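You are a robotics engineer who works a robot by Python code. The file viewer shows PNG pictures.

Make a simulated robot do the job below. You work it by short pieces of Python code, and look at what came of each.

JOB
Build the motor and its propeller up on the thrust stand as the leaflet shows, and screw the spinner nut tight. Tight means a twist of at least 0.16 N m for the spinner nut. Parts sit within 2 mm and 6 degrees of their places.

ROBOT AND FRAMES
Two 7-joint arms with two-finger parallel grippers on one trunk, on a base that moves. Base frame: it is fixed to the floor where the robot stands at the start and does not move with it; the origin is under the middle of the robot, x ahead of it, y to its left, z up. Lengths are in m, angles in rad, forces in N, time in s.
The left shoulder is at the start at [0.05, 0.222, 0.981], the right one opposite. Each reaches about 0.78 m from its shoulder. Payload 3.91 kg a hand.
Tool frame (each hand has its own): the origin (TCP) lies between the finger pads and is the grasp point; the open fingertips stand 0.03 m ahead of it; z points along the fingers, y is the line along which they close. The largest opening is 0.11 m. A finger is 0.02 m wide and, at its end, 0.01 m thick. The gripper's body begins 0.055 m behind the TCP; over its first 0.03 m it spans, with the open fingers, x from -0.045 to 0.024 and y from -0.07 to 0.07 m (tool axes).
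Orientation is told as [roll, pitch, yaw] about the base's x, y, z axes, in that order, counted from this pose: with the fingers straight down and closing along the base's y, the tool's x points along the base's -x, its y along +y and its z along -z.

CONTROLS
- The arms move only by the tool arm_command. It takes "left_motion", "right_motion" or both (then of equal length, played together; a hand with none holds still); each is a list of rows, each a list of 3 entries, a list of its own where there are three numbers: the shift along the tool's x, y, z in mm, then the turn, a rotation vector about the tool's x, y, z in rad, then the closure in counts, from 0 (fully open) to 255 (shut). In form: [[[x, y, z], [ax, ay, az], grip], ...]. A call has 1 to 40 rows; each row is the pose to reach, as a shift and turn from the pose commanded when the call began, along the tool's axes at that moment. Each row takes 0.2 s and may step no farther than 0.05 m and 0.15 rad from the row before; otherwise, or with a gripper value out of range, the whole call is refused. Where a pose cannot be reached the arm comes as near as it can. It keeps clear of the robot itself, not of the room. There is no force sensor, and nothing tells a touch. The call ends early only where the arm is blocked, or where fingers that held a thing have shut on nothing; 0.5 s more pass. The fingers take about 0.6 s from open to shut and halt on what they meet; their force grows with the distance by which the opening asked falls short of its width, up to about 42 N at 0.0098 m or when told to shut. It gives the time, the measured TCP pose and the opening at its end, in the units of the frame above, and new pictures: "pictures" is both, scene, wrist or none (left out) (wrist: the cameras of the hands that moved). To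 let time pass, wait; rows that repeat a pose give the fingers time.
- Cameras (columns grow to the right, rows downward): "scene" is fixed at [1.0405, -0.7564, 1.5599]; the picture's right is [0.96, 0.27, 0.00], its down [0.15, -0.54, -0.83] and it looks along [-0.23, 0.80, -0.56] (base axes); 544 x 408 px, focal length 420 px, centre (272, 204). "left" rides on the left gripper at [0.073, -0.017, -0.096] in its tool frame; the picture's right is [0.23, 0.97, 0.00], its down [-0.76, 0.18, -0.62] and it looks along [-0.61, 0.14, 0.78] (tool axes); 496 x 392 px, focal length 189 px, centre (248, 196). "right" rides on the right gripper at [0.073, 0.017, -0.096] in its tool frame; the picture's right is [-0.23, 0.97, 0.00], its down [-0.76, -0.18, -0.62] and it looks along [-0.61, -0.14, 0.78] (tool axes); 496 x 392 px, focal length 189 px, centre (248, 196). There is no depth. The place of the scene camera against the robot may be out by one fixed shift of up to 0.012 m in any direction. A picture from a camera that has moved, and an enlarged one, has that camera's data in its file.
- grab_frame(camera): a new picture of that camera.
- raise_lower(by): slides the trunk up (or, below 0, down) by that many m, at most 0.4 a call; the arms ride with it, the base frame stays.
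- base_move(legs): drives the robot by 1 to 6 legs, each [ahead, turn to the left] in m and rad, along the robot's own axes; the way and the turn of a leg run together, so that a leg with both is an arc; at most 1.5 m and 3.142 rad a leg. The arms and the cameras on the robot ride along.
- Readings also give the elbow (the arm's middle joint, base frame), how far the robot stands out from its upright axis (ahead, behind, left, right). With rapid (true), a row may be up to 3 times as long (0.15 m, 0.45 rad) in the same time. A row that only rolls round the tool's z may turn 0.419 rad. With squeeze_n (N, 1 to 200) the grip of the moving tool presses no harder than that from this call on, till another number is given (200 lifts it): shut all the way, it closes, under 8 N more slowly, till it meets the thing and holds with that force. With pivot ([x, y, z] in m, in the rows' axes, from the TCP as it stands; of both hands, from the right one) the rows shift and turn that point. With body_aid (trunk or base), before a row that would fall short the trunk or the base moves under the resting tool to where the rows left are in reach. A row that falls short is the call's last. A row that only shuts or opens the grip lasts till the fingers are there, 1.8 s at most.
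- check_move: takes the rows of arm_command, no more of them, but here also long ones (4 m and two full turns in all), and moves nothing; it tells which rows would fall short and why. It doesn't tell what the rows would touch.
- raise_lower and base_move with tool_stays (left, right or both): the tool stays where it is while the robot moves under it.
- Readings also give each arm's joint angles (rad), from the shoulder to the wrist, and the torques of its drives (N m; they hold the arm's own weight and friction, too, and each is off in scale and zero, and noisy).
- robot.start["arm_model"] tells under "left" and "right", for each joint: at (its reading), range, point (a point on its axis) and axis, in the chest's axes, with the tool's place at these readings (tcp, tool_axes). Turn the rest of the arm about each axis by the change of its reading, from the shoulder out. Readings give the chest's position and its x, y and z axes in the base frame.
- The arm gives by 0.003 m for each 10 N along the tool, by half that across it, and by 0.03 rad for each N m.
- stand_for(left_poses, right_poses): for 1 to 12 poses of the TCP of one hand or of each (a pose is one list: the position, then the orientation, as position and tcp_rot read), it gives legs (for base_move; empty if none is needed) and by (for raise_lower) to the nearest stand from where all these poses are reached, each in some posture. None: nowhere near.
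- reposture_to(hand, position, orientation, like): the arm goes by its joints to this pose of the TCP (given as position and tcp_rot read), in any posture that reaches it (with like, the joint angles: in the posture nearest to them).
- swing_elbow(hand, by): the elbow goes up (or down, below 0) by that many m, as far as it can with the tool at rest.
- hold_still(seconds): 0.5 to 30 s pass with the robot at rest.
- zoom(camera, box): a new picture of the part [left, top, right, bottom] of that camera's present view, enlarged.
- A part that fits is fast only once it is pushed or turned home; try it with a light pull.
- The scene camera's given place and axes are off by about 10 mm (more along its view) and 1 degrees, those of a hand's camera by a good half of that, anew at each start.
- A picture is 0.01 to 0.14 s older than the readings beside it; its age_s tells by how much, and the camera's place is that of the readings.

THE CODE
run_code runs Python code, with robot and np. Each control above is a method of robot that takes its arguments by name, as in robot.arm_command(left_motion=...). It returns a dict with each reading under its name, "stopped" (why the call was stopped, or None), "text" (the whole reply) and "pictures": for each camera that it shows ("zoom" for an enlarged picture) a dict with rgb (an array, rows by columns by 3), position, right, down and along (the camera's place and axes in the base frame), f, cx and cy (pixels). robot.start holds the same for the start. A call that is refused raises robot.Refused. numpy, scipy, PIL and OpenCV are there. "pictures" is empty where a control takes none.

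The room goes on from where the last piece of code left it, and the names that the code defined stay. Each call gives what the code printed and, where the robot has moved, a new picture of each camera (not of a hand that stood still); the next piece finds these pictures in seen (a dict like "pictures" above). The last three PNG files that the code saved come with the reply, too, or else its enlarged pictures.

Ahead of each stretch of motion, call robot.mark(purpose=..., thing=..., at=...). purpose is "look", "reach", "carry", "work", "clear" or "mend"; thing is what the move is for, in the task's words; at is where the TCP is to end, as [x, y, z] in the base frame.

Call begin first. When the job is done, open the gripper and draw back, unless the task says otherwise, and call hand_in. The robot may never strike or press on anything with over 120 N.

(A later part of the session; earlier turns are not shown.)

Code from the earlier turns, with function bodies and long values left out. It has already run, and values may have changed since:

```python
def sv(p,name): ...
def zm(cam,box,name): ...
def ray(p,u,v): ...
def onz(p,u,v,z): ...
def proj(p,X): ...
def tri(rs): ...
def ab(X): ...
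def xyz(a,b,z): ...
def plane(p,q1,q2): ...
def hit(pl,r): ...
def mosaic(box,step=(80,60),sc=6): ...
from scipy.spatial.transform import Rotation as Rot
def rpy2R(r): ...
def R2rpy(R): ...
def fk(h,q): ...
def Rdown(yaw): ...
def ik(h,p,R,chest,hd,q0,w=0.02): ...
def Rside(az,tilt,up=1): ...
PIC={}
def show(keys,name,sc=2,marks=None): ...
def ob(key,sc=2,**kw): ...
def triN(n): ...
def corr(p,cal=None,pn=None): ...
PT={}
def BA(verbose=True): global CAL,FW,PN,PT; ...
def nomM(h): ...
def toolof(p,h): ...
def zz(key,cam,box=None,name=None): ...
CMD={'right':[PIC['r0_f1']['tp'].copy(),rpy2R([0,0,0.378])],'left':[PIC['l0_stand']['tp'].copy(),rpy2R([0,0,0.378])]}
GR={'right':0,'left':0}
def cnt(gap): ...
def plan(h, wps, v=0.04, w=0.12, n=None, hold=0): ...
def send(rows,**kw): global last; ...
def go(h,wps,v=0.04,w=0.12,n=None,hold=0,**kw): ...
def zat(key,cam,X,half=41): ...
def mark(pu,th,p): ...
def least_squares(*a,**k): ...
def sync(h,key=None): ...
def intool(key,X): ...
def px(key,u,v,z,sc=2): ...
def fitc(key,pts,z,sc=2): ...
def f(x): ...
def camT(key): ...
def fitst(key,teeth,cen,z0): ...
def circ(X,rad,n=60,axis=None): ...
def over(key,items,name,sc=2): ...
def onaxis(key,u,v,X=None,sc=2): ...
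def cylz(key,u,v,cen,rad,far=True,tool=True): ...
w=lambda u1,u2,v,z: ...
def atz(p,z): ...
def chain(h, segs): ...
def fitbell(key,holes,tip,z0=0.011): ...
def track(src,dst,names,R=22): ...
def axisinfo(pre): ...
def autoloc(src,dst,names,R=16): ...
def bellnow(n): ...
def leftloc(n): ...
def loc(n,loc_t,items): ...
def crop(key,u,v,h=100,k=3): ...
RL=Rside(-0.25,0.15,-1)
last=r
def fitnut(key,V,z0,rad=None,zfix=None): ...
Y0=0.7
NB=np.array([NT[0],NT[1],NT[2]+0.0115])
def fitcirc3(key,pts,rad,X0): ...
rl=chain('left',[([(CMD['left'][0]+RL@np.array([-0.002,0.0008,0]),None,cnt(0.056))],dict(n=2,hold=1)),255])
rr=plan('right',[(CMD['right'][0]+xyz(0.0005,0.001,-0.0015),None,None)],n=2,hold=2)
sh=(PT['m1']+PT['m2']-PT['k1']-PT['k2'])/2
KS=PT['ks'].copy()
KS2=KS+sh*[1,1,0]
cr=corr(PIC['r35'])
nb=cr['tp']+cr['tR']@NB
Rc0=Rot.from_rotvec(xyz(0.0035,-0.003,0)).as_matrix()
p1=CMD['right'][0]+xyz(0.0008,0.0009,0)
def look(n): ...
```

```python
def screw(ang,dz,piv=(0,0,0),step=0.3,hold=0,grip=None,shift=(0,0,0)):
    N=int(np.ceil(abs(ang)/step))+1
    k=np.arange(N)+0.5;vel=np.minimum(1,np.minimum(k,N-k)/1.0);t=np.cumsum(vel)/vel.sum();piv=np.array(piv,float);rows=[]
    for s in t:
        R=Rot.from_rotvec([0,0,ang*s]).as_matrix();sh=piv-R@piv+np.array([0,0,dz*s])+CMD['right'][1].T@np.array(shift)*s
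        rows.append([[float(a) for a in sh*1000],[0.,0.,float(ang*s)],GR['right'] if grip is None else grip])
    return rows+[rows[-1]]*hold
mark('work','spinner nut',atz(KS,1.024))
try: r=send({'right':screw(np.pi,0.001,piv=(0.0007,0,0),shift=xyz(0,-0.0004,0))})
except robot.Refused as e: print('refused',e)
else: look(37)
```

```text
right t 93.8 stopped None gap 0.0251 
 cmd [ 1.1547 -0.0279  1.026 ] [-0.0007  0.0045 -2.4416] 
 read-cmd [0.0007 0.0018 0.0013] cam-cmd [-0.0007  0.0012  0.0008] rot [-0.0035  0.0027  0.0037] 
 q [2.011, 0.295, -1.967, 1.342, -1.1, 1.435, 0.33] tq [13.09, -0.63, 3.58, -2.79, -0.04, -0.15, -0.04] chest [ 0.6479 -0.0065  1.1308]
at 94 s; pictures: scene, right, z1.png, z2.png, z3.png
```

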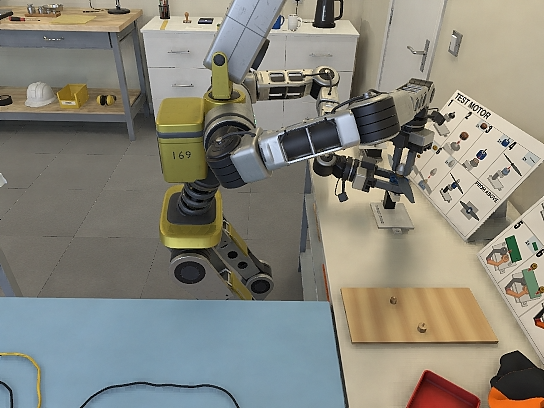

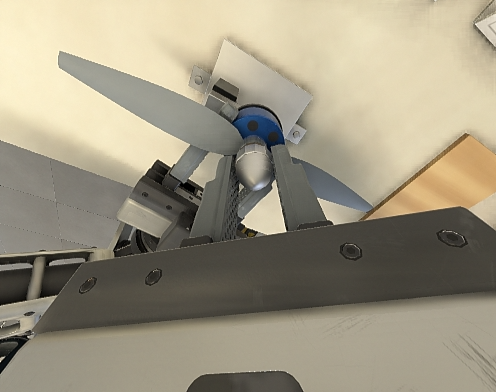

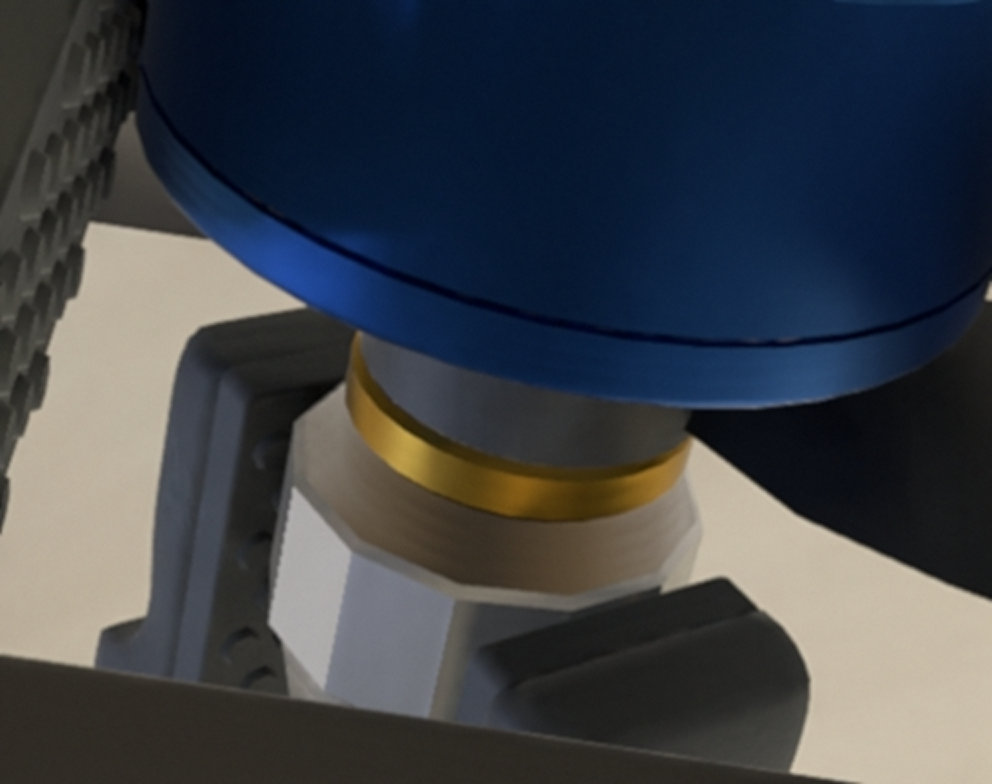

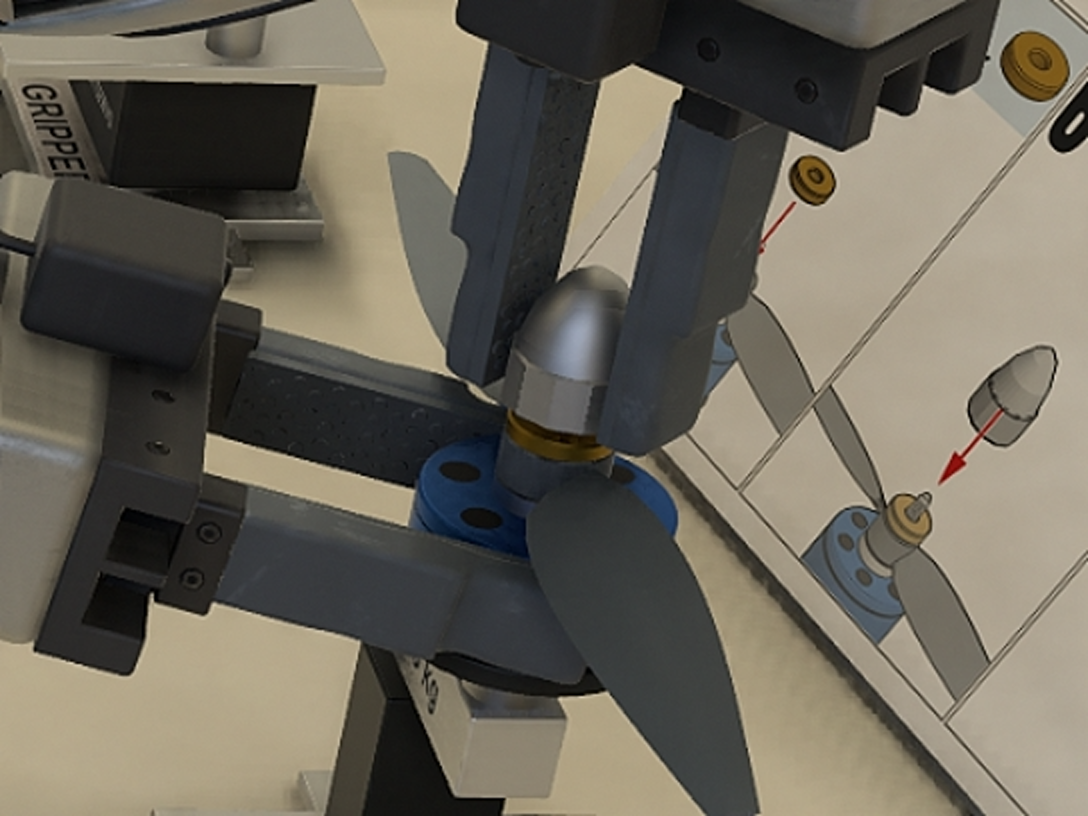

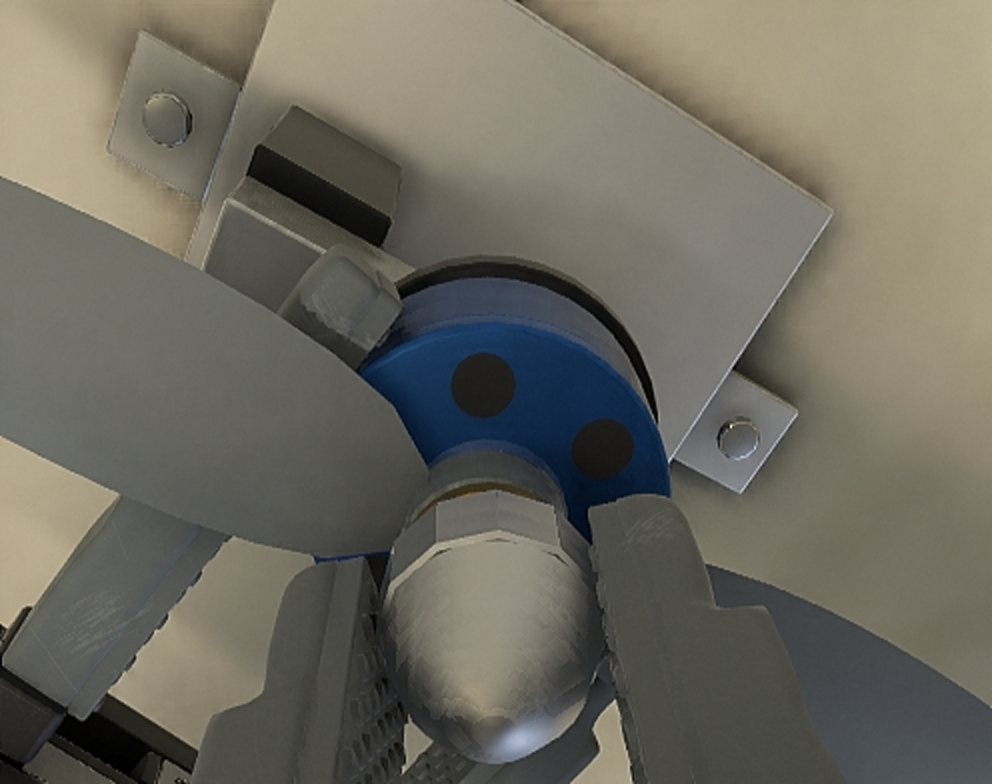

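```python
r=send({'right':screw(2.53,0.0001,piv=(0.0007,0,0),step=0.35)})
look(38)
```

```text
right t 95.9 stopped None gap 0.0251 
 cmd [ 1.1555 -0.0268  1.0259] [-0.002  -0.0042  1.3116] 
 read-cmd [0.0015 0.0024 0.0011] cam-cmd [-0.0001  0.0013  0.0009] rot [-0.0033 -0.0021  0.0045] 
 q [2.196, 0.175, -2.292, 1.333, -0.794, 1.253, 2.726] tq [11.48, -0.88, 3.77, -3.47, 0.47, -0.11, -0.07] chest [ 0.6486 -0.0062  1.1296]
at 96 s; pictures: scene, right, z1.png, z2.png, z3.png
```

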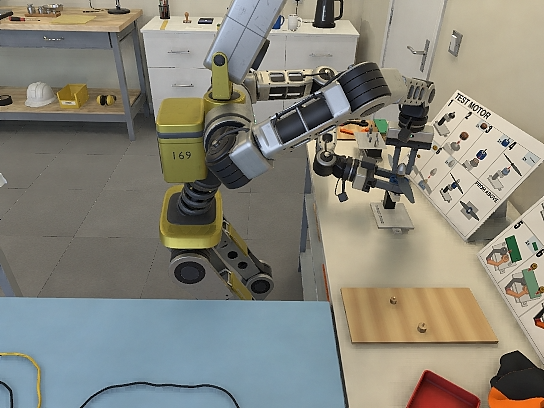

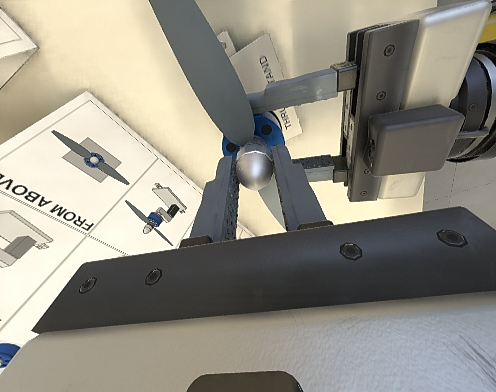

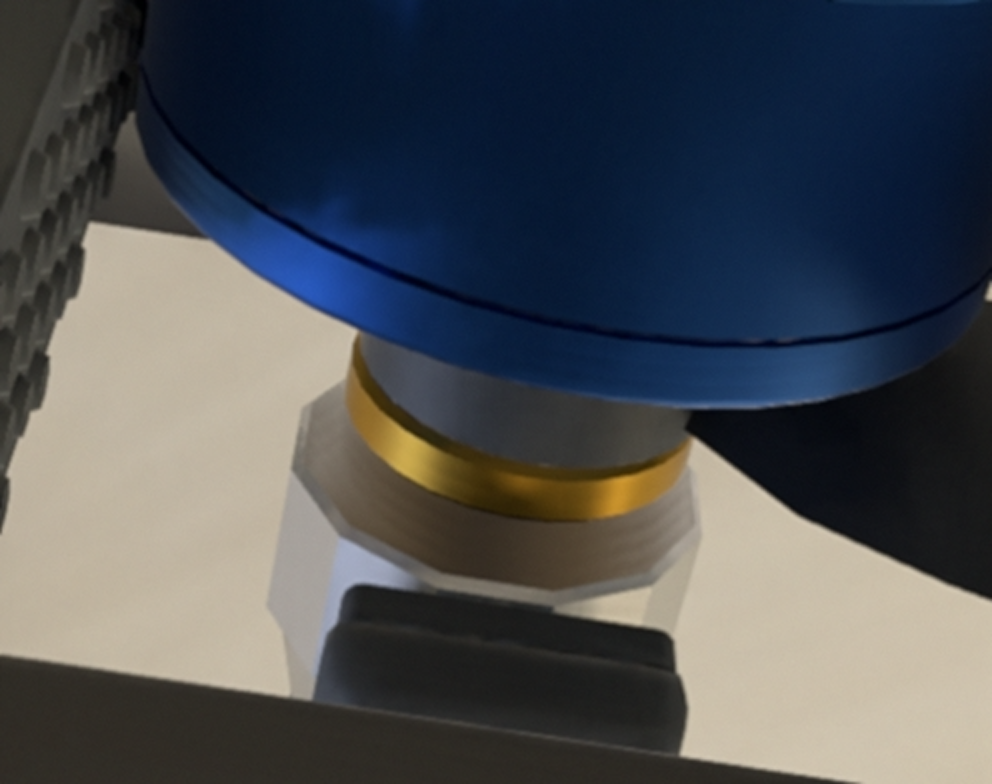

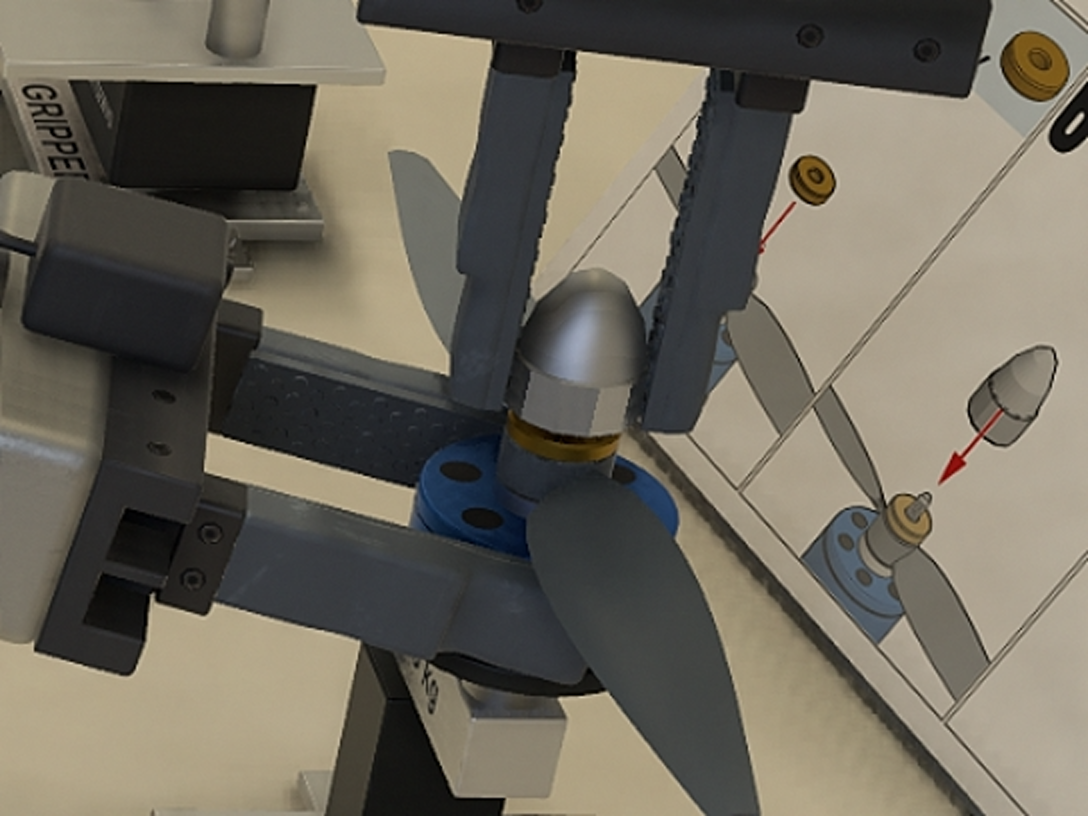

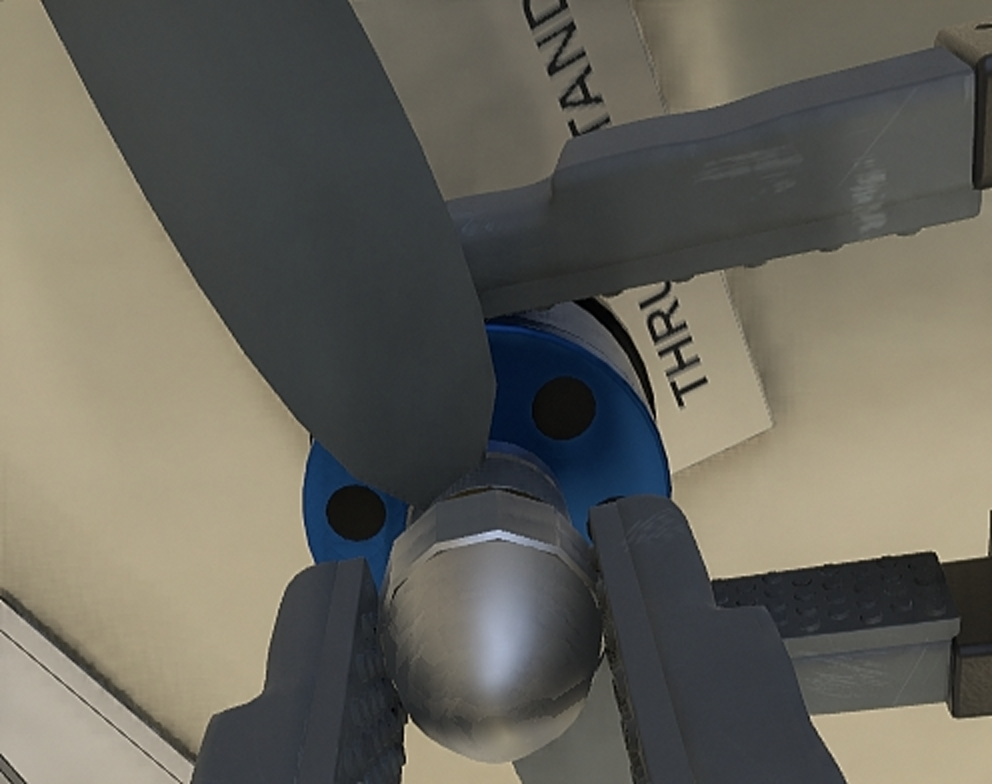

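```python
LC=corr(PIC['l35'])
def lz(key,u,v,rad):
    c=dict(LC);c.update(f=PIC[key]['f'],cx=PIC[key]['cx'],cy=PIC[key]['cy']);o,d=ray(c,(u+.5)/2,(v+.5)/2);q=o[:2]-KS2[:2]
    A=d[:2]@d[:2];B=q@d[:2];C=q@q-rad**2;t=(-B-np.sqrt(max(B*B-A*C,0)))/A;return round(float((o+t*d)[2]),5)
print('washer top edge',lz('l38',520,519,0.0107),'washer low edge',lz('l38',520,476,0.0107))
print('nut outer edge',lz('l36',453,607,0.0135),lz('l37',455,599,0.0135),lz('l38',549,605,0.0135),'inner',lz('l36',455,592,0.0128),lz('l37',457,585,0.0128),lz('l38',547,591,0.0128))
print(last['text'])
```

```text
washer top edge 0.99295 washer low edge 0.98997
nut outer edge 0.99811 0.99751 0.99689 inner 0.99756 0.99703 0.99641
clock: 95.9
left_position: [1.1012, 0.289, 0.9673]
left_tcp_rot: [-0.017, -1.423, 0.046]
left_finger_gap: 0.0497
left_joint angles: [1.613, 0.152, -2.084, 1.925, -0.072, -1.393, 2.046]
left_joint torques: [13.16, -0.69, 6.81, 1.75, -1.02, -0.36, -0.11]
left_elbow: [0.8557, 0.5291, 1.1351]
right_position: [1.1203, 0.2901, 1.027]
right_tcp_rot: [-0.004, -0.003, 1.589]
right_finger_gap: 0.0251
right_joint angles: [2.196, 0.175, -2.292, 1.333, -0.794, 1.253, 2.726]
right_joint torques: [11.48, -0.88, 3.77, -3.47, 0.47, -0.11, -0.07]
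right_elbow: [0.9995, 0.0387, 1.2922]
right joints allow a turn about the tool's z of: [0.349, -5.934]
trunk travel left (down, up): [-0.373, 0.11]
robot x, y, heading: [0.6278, 0.1668, 0.374]
stands out: [0.563, 0.293, 0.315, 0.331]
chest position: [0.626, 0.1698, 1.1296]
chest axes: [[0.9295, 0.3687, 0.0003], [-0.3687, 0.9295, 0.0001], [-0.0002, -0.0002, 1.0]]
at 96 s; pictures: none, as the robot has not moved
```

```python
def rewind(ang,shift):
    sh=[float(a) for a in CMD['right'][1].T@np.array(shift)*1000]
    rows=[[[0,0,0],[0,0,0],cnt(0.036)]]+[[sh,rw[1],cnt(0.036)] for rw in screw(-ang,0,step=0.39)]
    return rows+[rows[-1]]+[[rows[-1][0],rows[-1][1],255]]
r=send({'right':rewind(np.radians(330),CMD['right'][1]@np.array([0.0007,0,0])+np.array([0,0,0.001]))})
print([l for l in r['text'].split('\n') if 'allow' in l])
look(39);zz('r39','right',[205,125,305,204]);show(['r39'],'z3.png')
```

```text
right t 100.6 stopped None gap 0.0251 
 cmd [ 1.1553 -0.0275  1.0269] [ 0.0003 -0.0046  0.788 ] 
 read-cmd [ 0.0011  0.0023 -0.0021] cam-cmd [ 0.001   0.0016 -0.0023] rot [-0.0036  0.0021  0.0048] 
 q [1.803, 0.339, -1.649, 1.339, -1.358, 1.62, -2.833] tq [15.83, 0.03, 5.79, -1.62, 0.01, 0.08, -0.07] chest [ 0.6481 -0.006   1.1309]
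["right joints allow a turn about the tool's z of: [6.109, -0.175]"]
at 101 s; pictures: scene, right, z1.png, z2.png, z3.png
```

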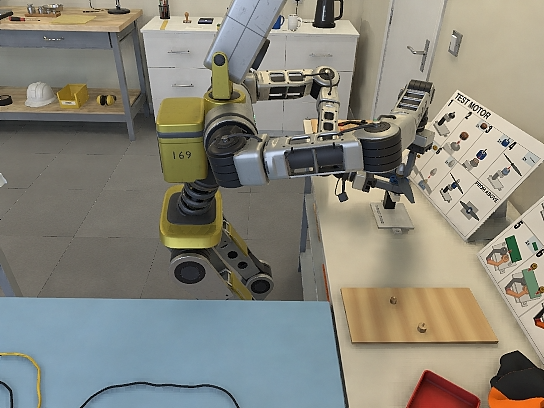

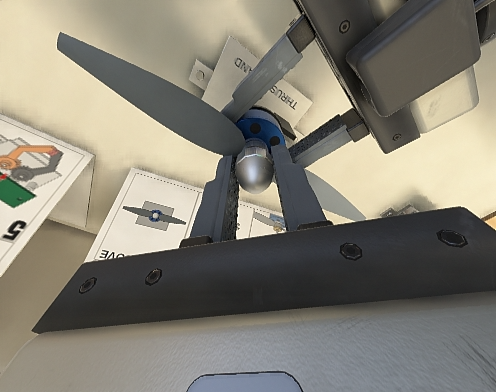

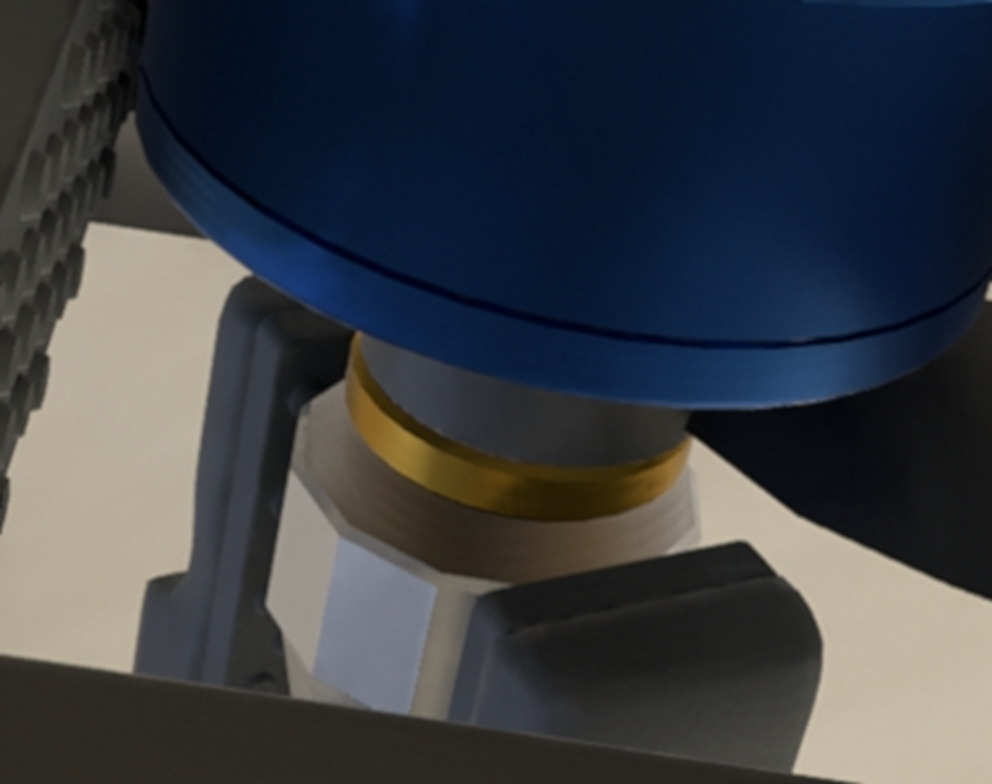

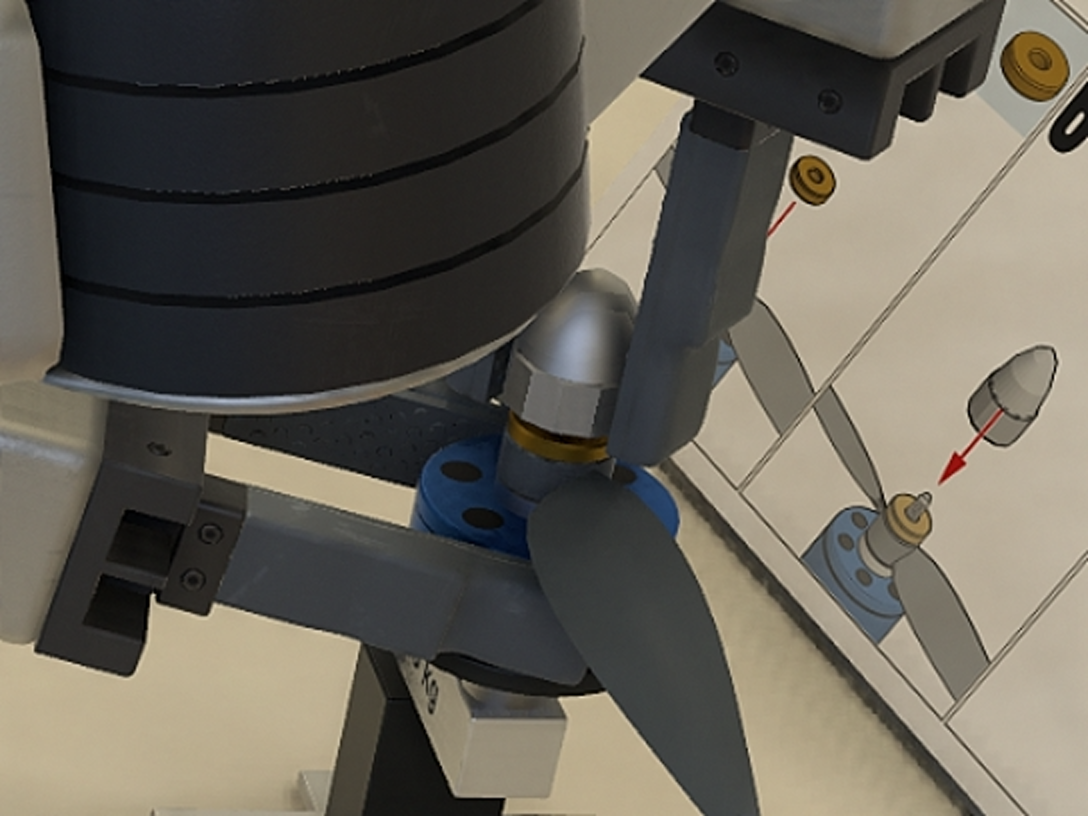

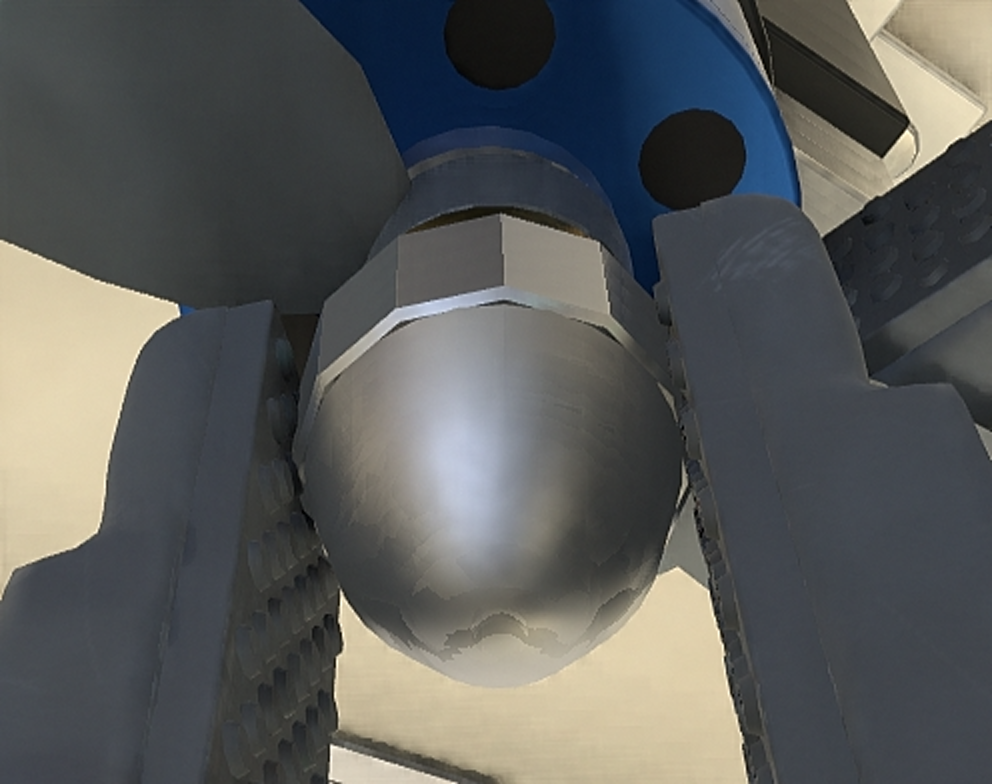

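```python
r=send({'right':screw(np.radians(330),0.0011,piv=(-0.0003,0,0),step=0.36)})
zz('l40','left',[195,172,277,237]);show(['l40'],'z1.png')
if not r['stopped'] and abs(r['right_finger_gap']-0.0251)<0.0003:
    r=send({'right':rewind(np.radians(330),CMD['right'][1]@np.array([-0.0003,0,0])+np.array([0,0,0.002]))})
    zz('l41','left',[195,172,277,237]);show(['l41'],'z2.png');zz('r41','right',[205,125,305,204]);show(['r41'],'z3.png')
```

```text
right t 104.4 stopped None gap 0.0251 
 cmd [ 1.1554 -0.0275  1.0258] [-0.002  -0.0042  1.3116] 
 read-cmd [ 0.0009  0.0017 -0.0031] cam-cmd [-0.0007  0.0018 -0.0036] rot [-0.0043  0.0014  0.0011] 
 q [2.171, 0.188, -2.26, 1.337, -0.834, 1.265, 2.751] tq [16.21, -0.02, 4.72, -4.75, 0.22, -0.54, -0.02] chest [ 0.6481 -0.0062  1.1312]
Traceback (most recent call last):
  File "code82", line 4, in <module>
    r=send({'right':rewind(np.radians(330),CMD['right'][1]@np.array([-0.0003,0,0])+np.array([0,0,0.002]))})
  File "code18", line 42, in send
    r=robot.arm_command(**{h+'_motion':rw for h,rw in rows.items()},**kw);last=r
Refused: row 2 steps farther than a row can; nothing moved
at 104 s; pictures: scene, right, z1.png
```

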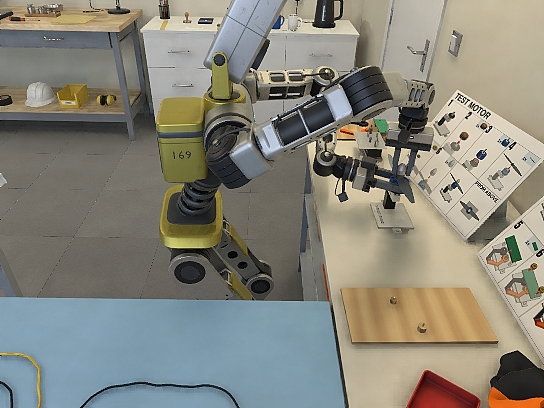

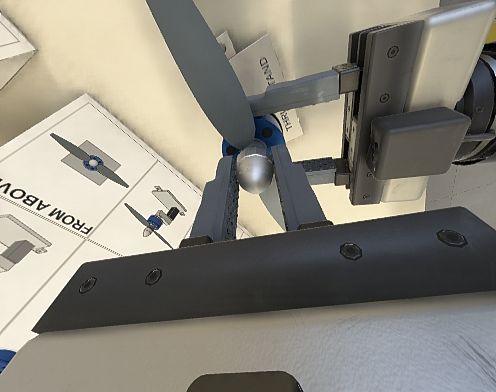

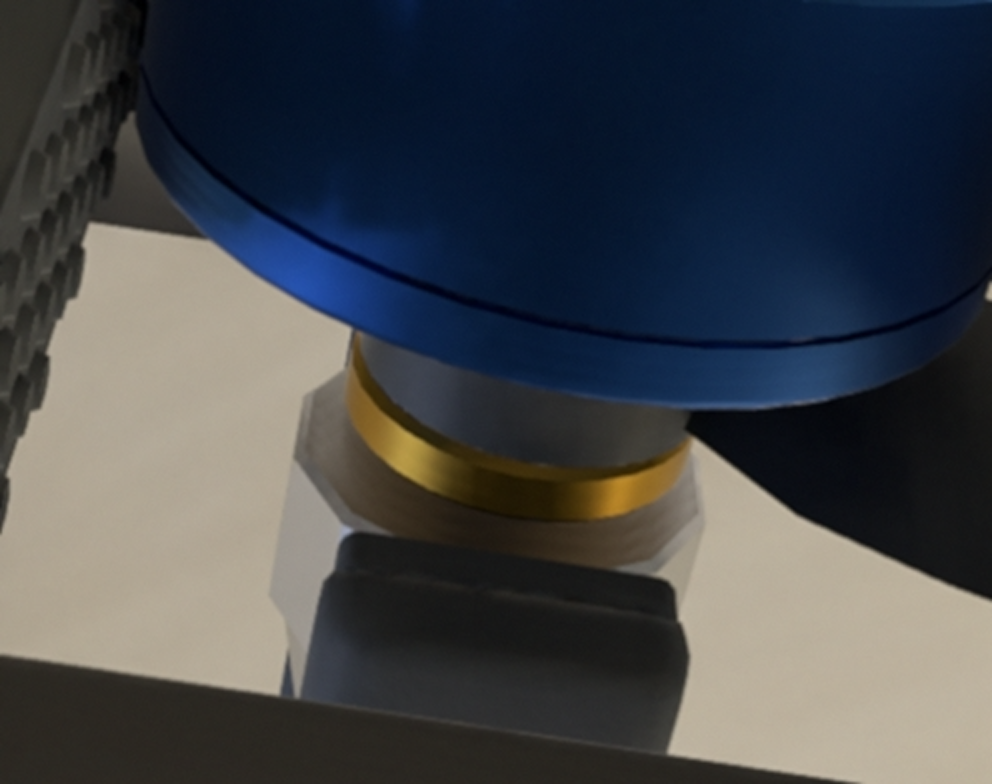

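```python
def rewind(ang,shift):
    rows=[[[0,0,0],[0,0,0],cnt(0.036)]]+screw(-ang,0,step=0.39,grip=cnt(0.036),shift=shift)
    return rows+[rows[-1]]+[[rows[-1][0],rows[-1][1],255]]
r=send({'right':rewind(np.radians(330),CMD['right'][1]@np.array([-0.0003,0,0])+np.array([0,0,0.0018]))})
zz('r41','right',[205,125,305,204]);show(['r41'],'z3.png');zz('l41','left',[195,172,277,237])
if not r['stopped'] and abs(r['right_finger_gap']-0.0251)<0.0003:
    r=send({'right':screw(np.radians(330),0.0016,step=0.36)})
    zz('l42','left',[195,172,277,237]);show(['l41','l42'],'z1.png');zat('s42','scene',KS+xyz(-0.005,0,-0.005),40);show(['s42'],'z2.png');zz('r42','right',[205,125,305,204])
```

```text
right t 109.0 stopped None gap 0.0251 
 cmd [ 1.1555 -0.0273  1.0276] [ 0.0003 -0.0046  0.788 ] 
 read-cmd [-0.0009  0.0013 -0.002 ] cam-cmd [-0.0002  0.0015 -0.0031] rot [-0.006   0.0075  0.0047] 
 q [1.805, 0.337, -1.648, 1.333, -1.354, 1.628, -2.836] tq [15.71, -0.45, 5.77, -2.01, -0.01, 0.05, -0.07] chest [ 0.648  -0.0061  1.1308]
right t 112.8 stopped None gap 0.0251 
 cmd [ 1.1555 -0.0273  1.026 ] [-0.002  -0.0042  1.3116] 
 read-cmd [-0.0007  0.0017 -0.0006] cam-cmd [-0.0005  0.002  -0.0029] rot [-0.0034  0.0005 -0.0026] 
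 q [2.169, 0.199, -2.246, 1.342, -0.846, 1.272, 2.759] tq [15.57, -0.45, 4.82, -5.04, 0.25, -0.43, -0.02] chest [ 0.6481 -0.0062  1.1308]
at 113 s; pictures: scene, z3.png, z1.png, z2.png
```

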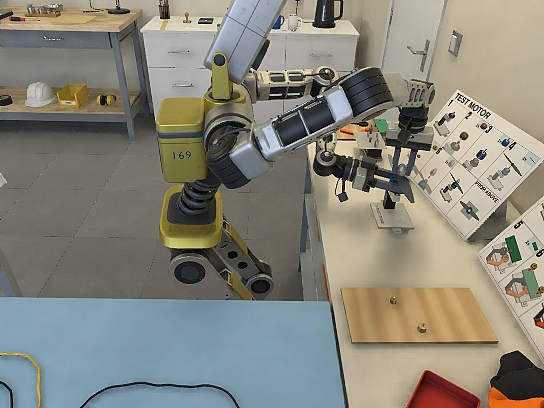

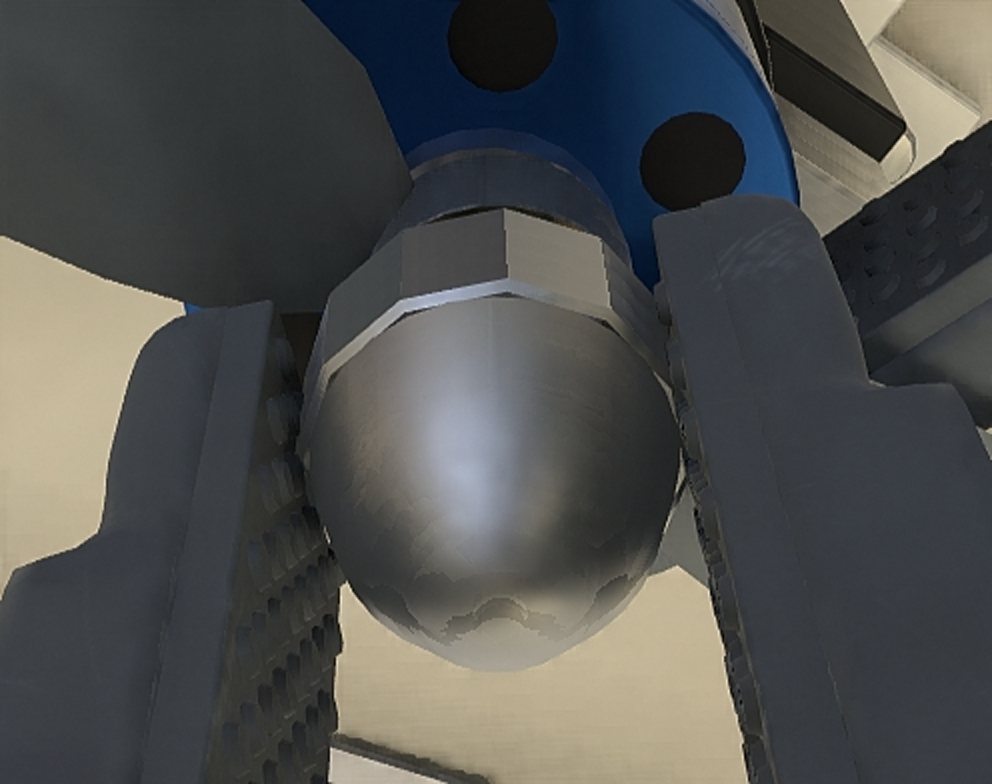

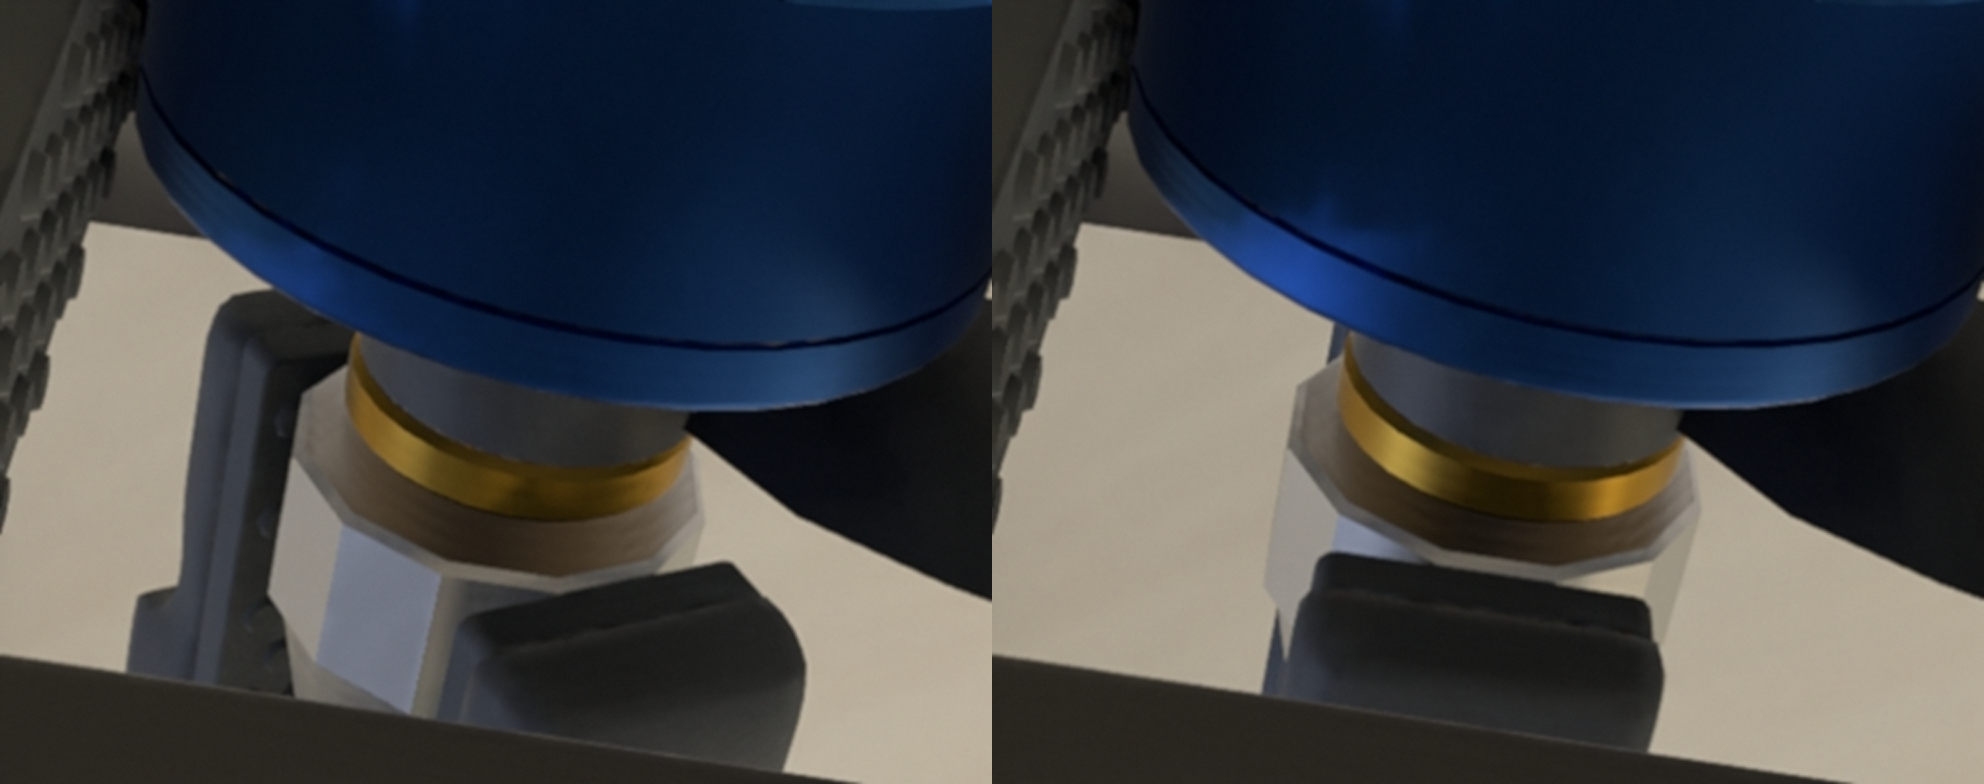

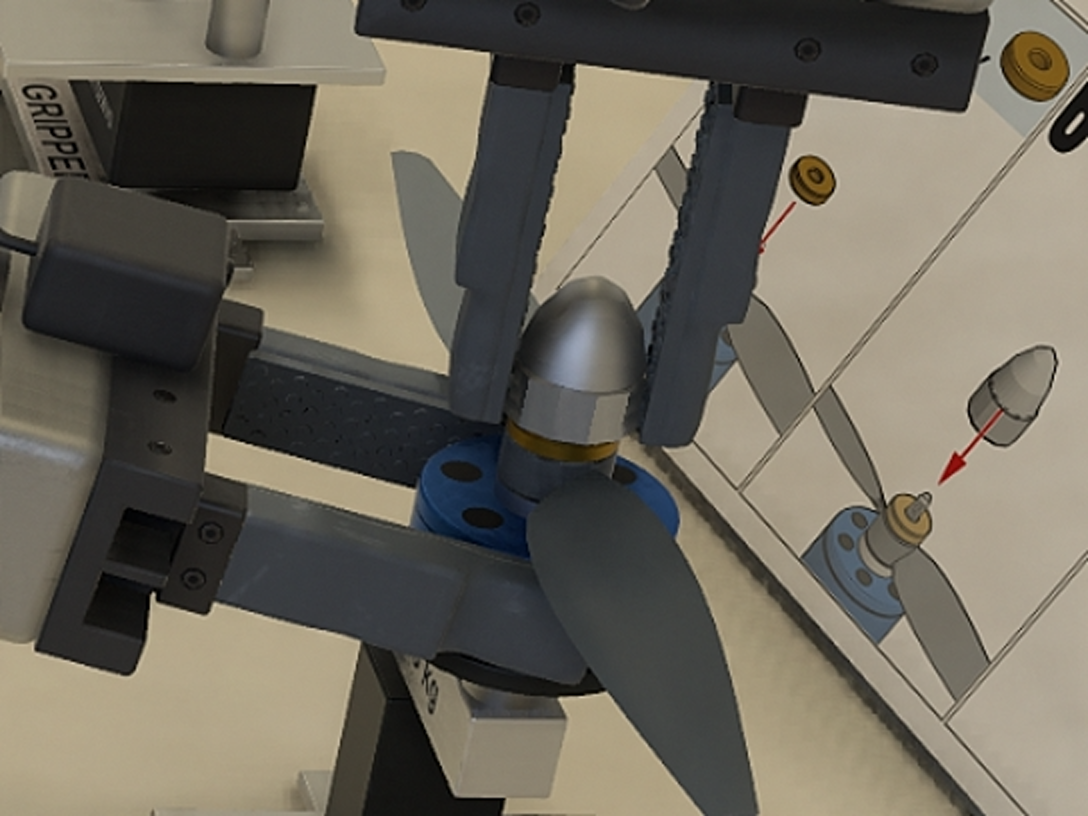

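```python
print('outer',lz('l42',564,581,0.0135),lz('l42',346,513,0.0135),'inner',lz('l42',561,566,0.0128))
r=send({'right':rewind(np.radians(330),xyz(0.0002,0,-0.0008))})
zz('r43','right',[205,125,305,204]);zz('l43','left',[195,172,277,237])
TQ=[];turned=0
def stepturn(deg,step=0.3):
    global turned,last
    rows=screw(np.radians(deg),0.00125*deg/360,step=step)
    r=robot.arm_command(right_motion=rows);last=r;p0,Rs=CMD['right'];CMD['right']=[p0+Rs@np.array(rows[-1][0])/1000,Rs@Rot.from_rotvec(rows[-1][1]).as_matrix()]
    turned+=deg;lag=Rot.from_matrix(rpy2R(r['right_tcp_rot'])@CMD['right'][1].T).as_rotvec()[2]
    TQ.append((turned,r['right_joint torques'][6]));print(turned,r['stopped'],'tq7',r['right_joint torques'][6],'gap',r['right_finger_gap'],'lag',round(lag,4),'q7',r['right_joint angles'][6],'tq',r['right_joint torques'],'L',r['left_joint torques'],r['left_finger_gap']);return r
for deg in (110,40,30,25,25,25):
    r=stepturn(deg)
    if r['stopped'] or r['right_joint torques'][6]>0.03 or r['right_finger_gap']>0.0253: break
zz('l44','left',[195,172,277,237]);show(['l43','l44'],'z1.png');zat('s44','scene',KS+xyz(-0.005,0,-0.005),40);show(['s44'],'z2.png');zz('r44','right',[205,125,305,204]);show(['r43','r44'],'z3.png')
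```

```text
outer 0.9951 0.99549 inner 0.99454
right t 117.3 stopped None gap 0.0251 
 cmd [ 1.1557 -0.0273  1.0252] [ 0.0003 -0.0046  0.788 ] 
 read-cmd [ 0.0004  0.0013 -0.0021] cam-cmd [ 0.0002  0.0016 -0.0028] rot [-0.0005  0.0018  0.0034] 
 q [1.803, 0.339, -1.648, 1.339, -1.358, 1.62, -2.833] tq [15.97, -0.34, 5.61, -1.13, 0.08, 0.01, -0.03] chest [ 0.6488 -0.0056  1.1309]
110 None tq7 -0.04 gap 0.0251 lag -0.0036 q7 -0.927 tq [16.23, -1.44, 6.05, -1.63, 0.21, -0.56, -0.04] L [12.66, -0.88, 6.36, 1.27, -0.96, -0.4, -0.22] 0.0497
150 None tq7 -0.03 gap 0.0251 lag -0.0005 q7 -0.239 tq [17.13, -1.03, 6.47, -2.36, 0.19, -0.42, -0.03] L [12.61, -0.83, 6.22, 1.39, -1.03, -0.38, -0.15] 0.0497
180 None tq7 -0.05 gap 0.0251 lag 0.0001 q7 0.265 tq [17.52, -0.86, 6.49, -4.31, 0.01, -0.7, -0.05] L [12.5, -0.83, 6.33, 1.81, -1.0, -0.3, -0.22] 0.0497
205 None tq7 -0.06 gap 0.0251 lag -0.0056 q7 0.689 tq [16.52, -0.57, 5.46, -4.08, -0.03, -0.57, -0.06] L [12.23, -1.09, 6.4, 1.84, -1.07, -0.48, -0.1] 0.0497
230 None tq7 -0.08 gap 0.0251 lag 0.0018 q7 1.105 tq [16.57, -0.24, 4.94, -4.82, -0.13, -0.38, -0.08] L [12.66, -1.02, 6.22, 1.62, -0.97, -0.41, -0.08] 0.0497
255 None tq7 -0.05 gap 0.0251 lag 0.0049 q7 1.527 tq [15.74, 0.33, 5.09, -5.26, -0.29, -0.28, -0.05] L [12.63, -0.42, 6.32, 1.86, -0.75, -0.36, -0.06] 0.0497
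at 124 s; pictures: scene, right, z1.png, z2.png, z3.png
```

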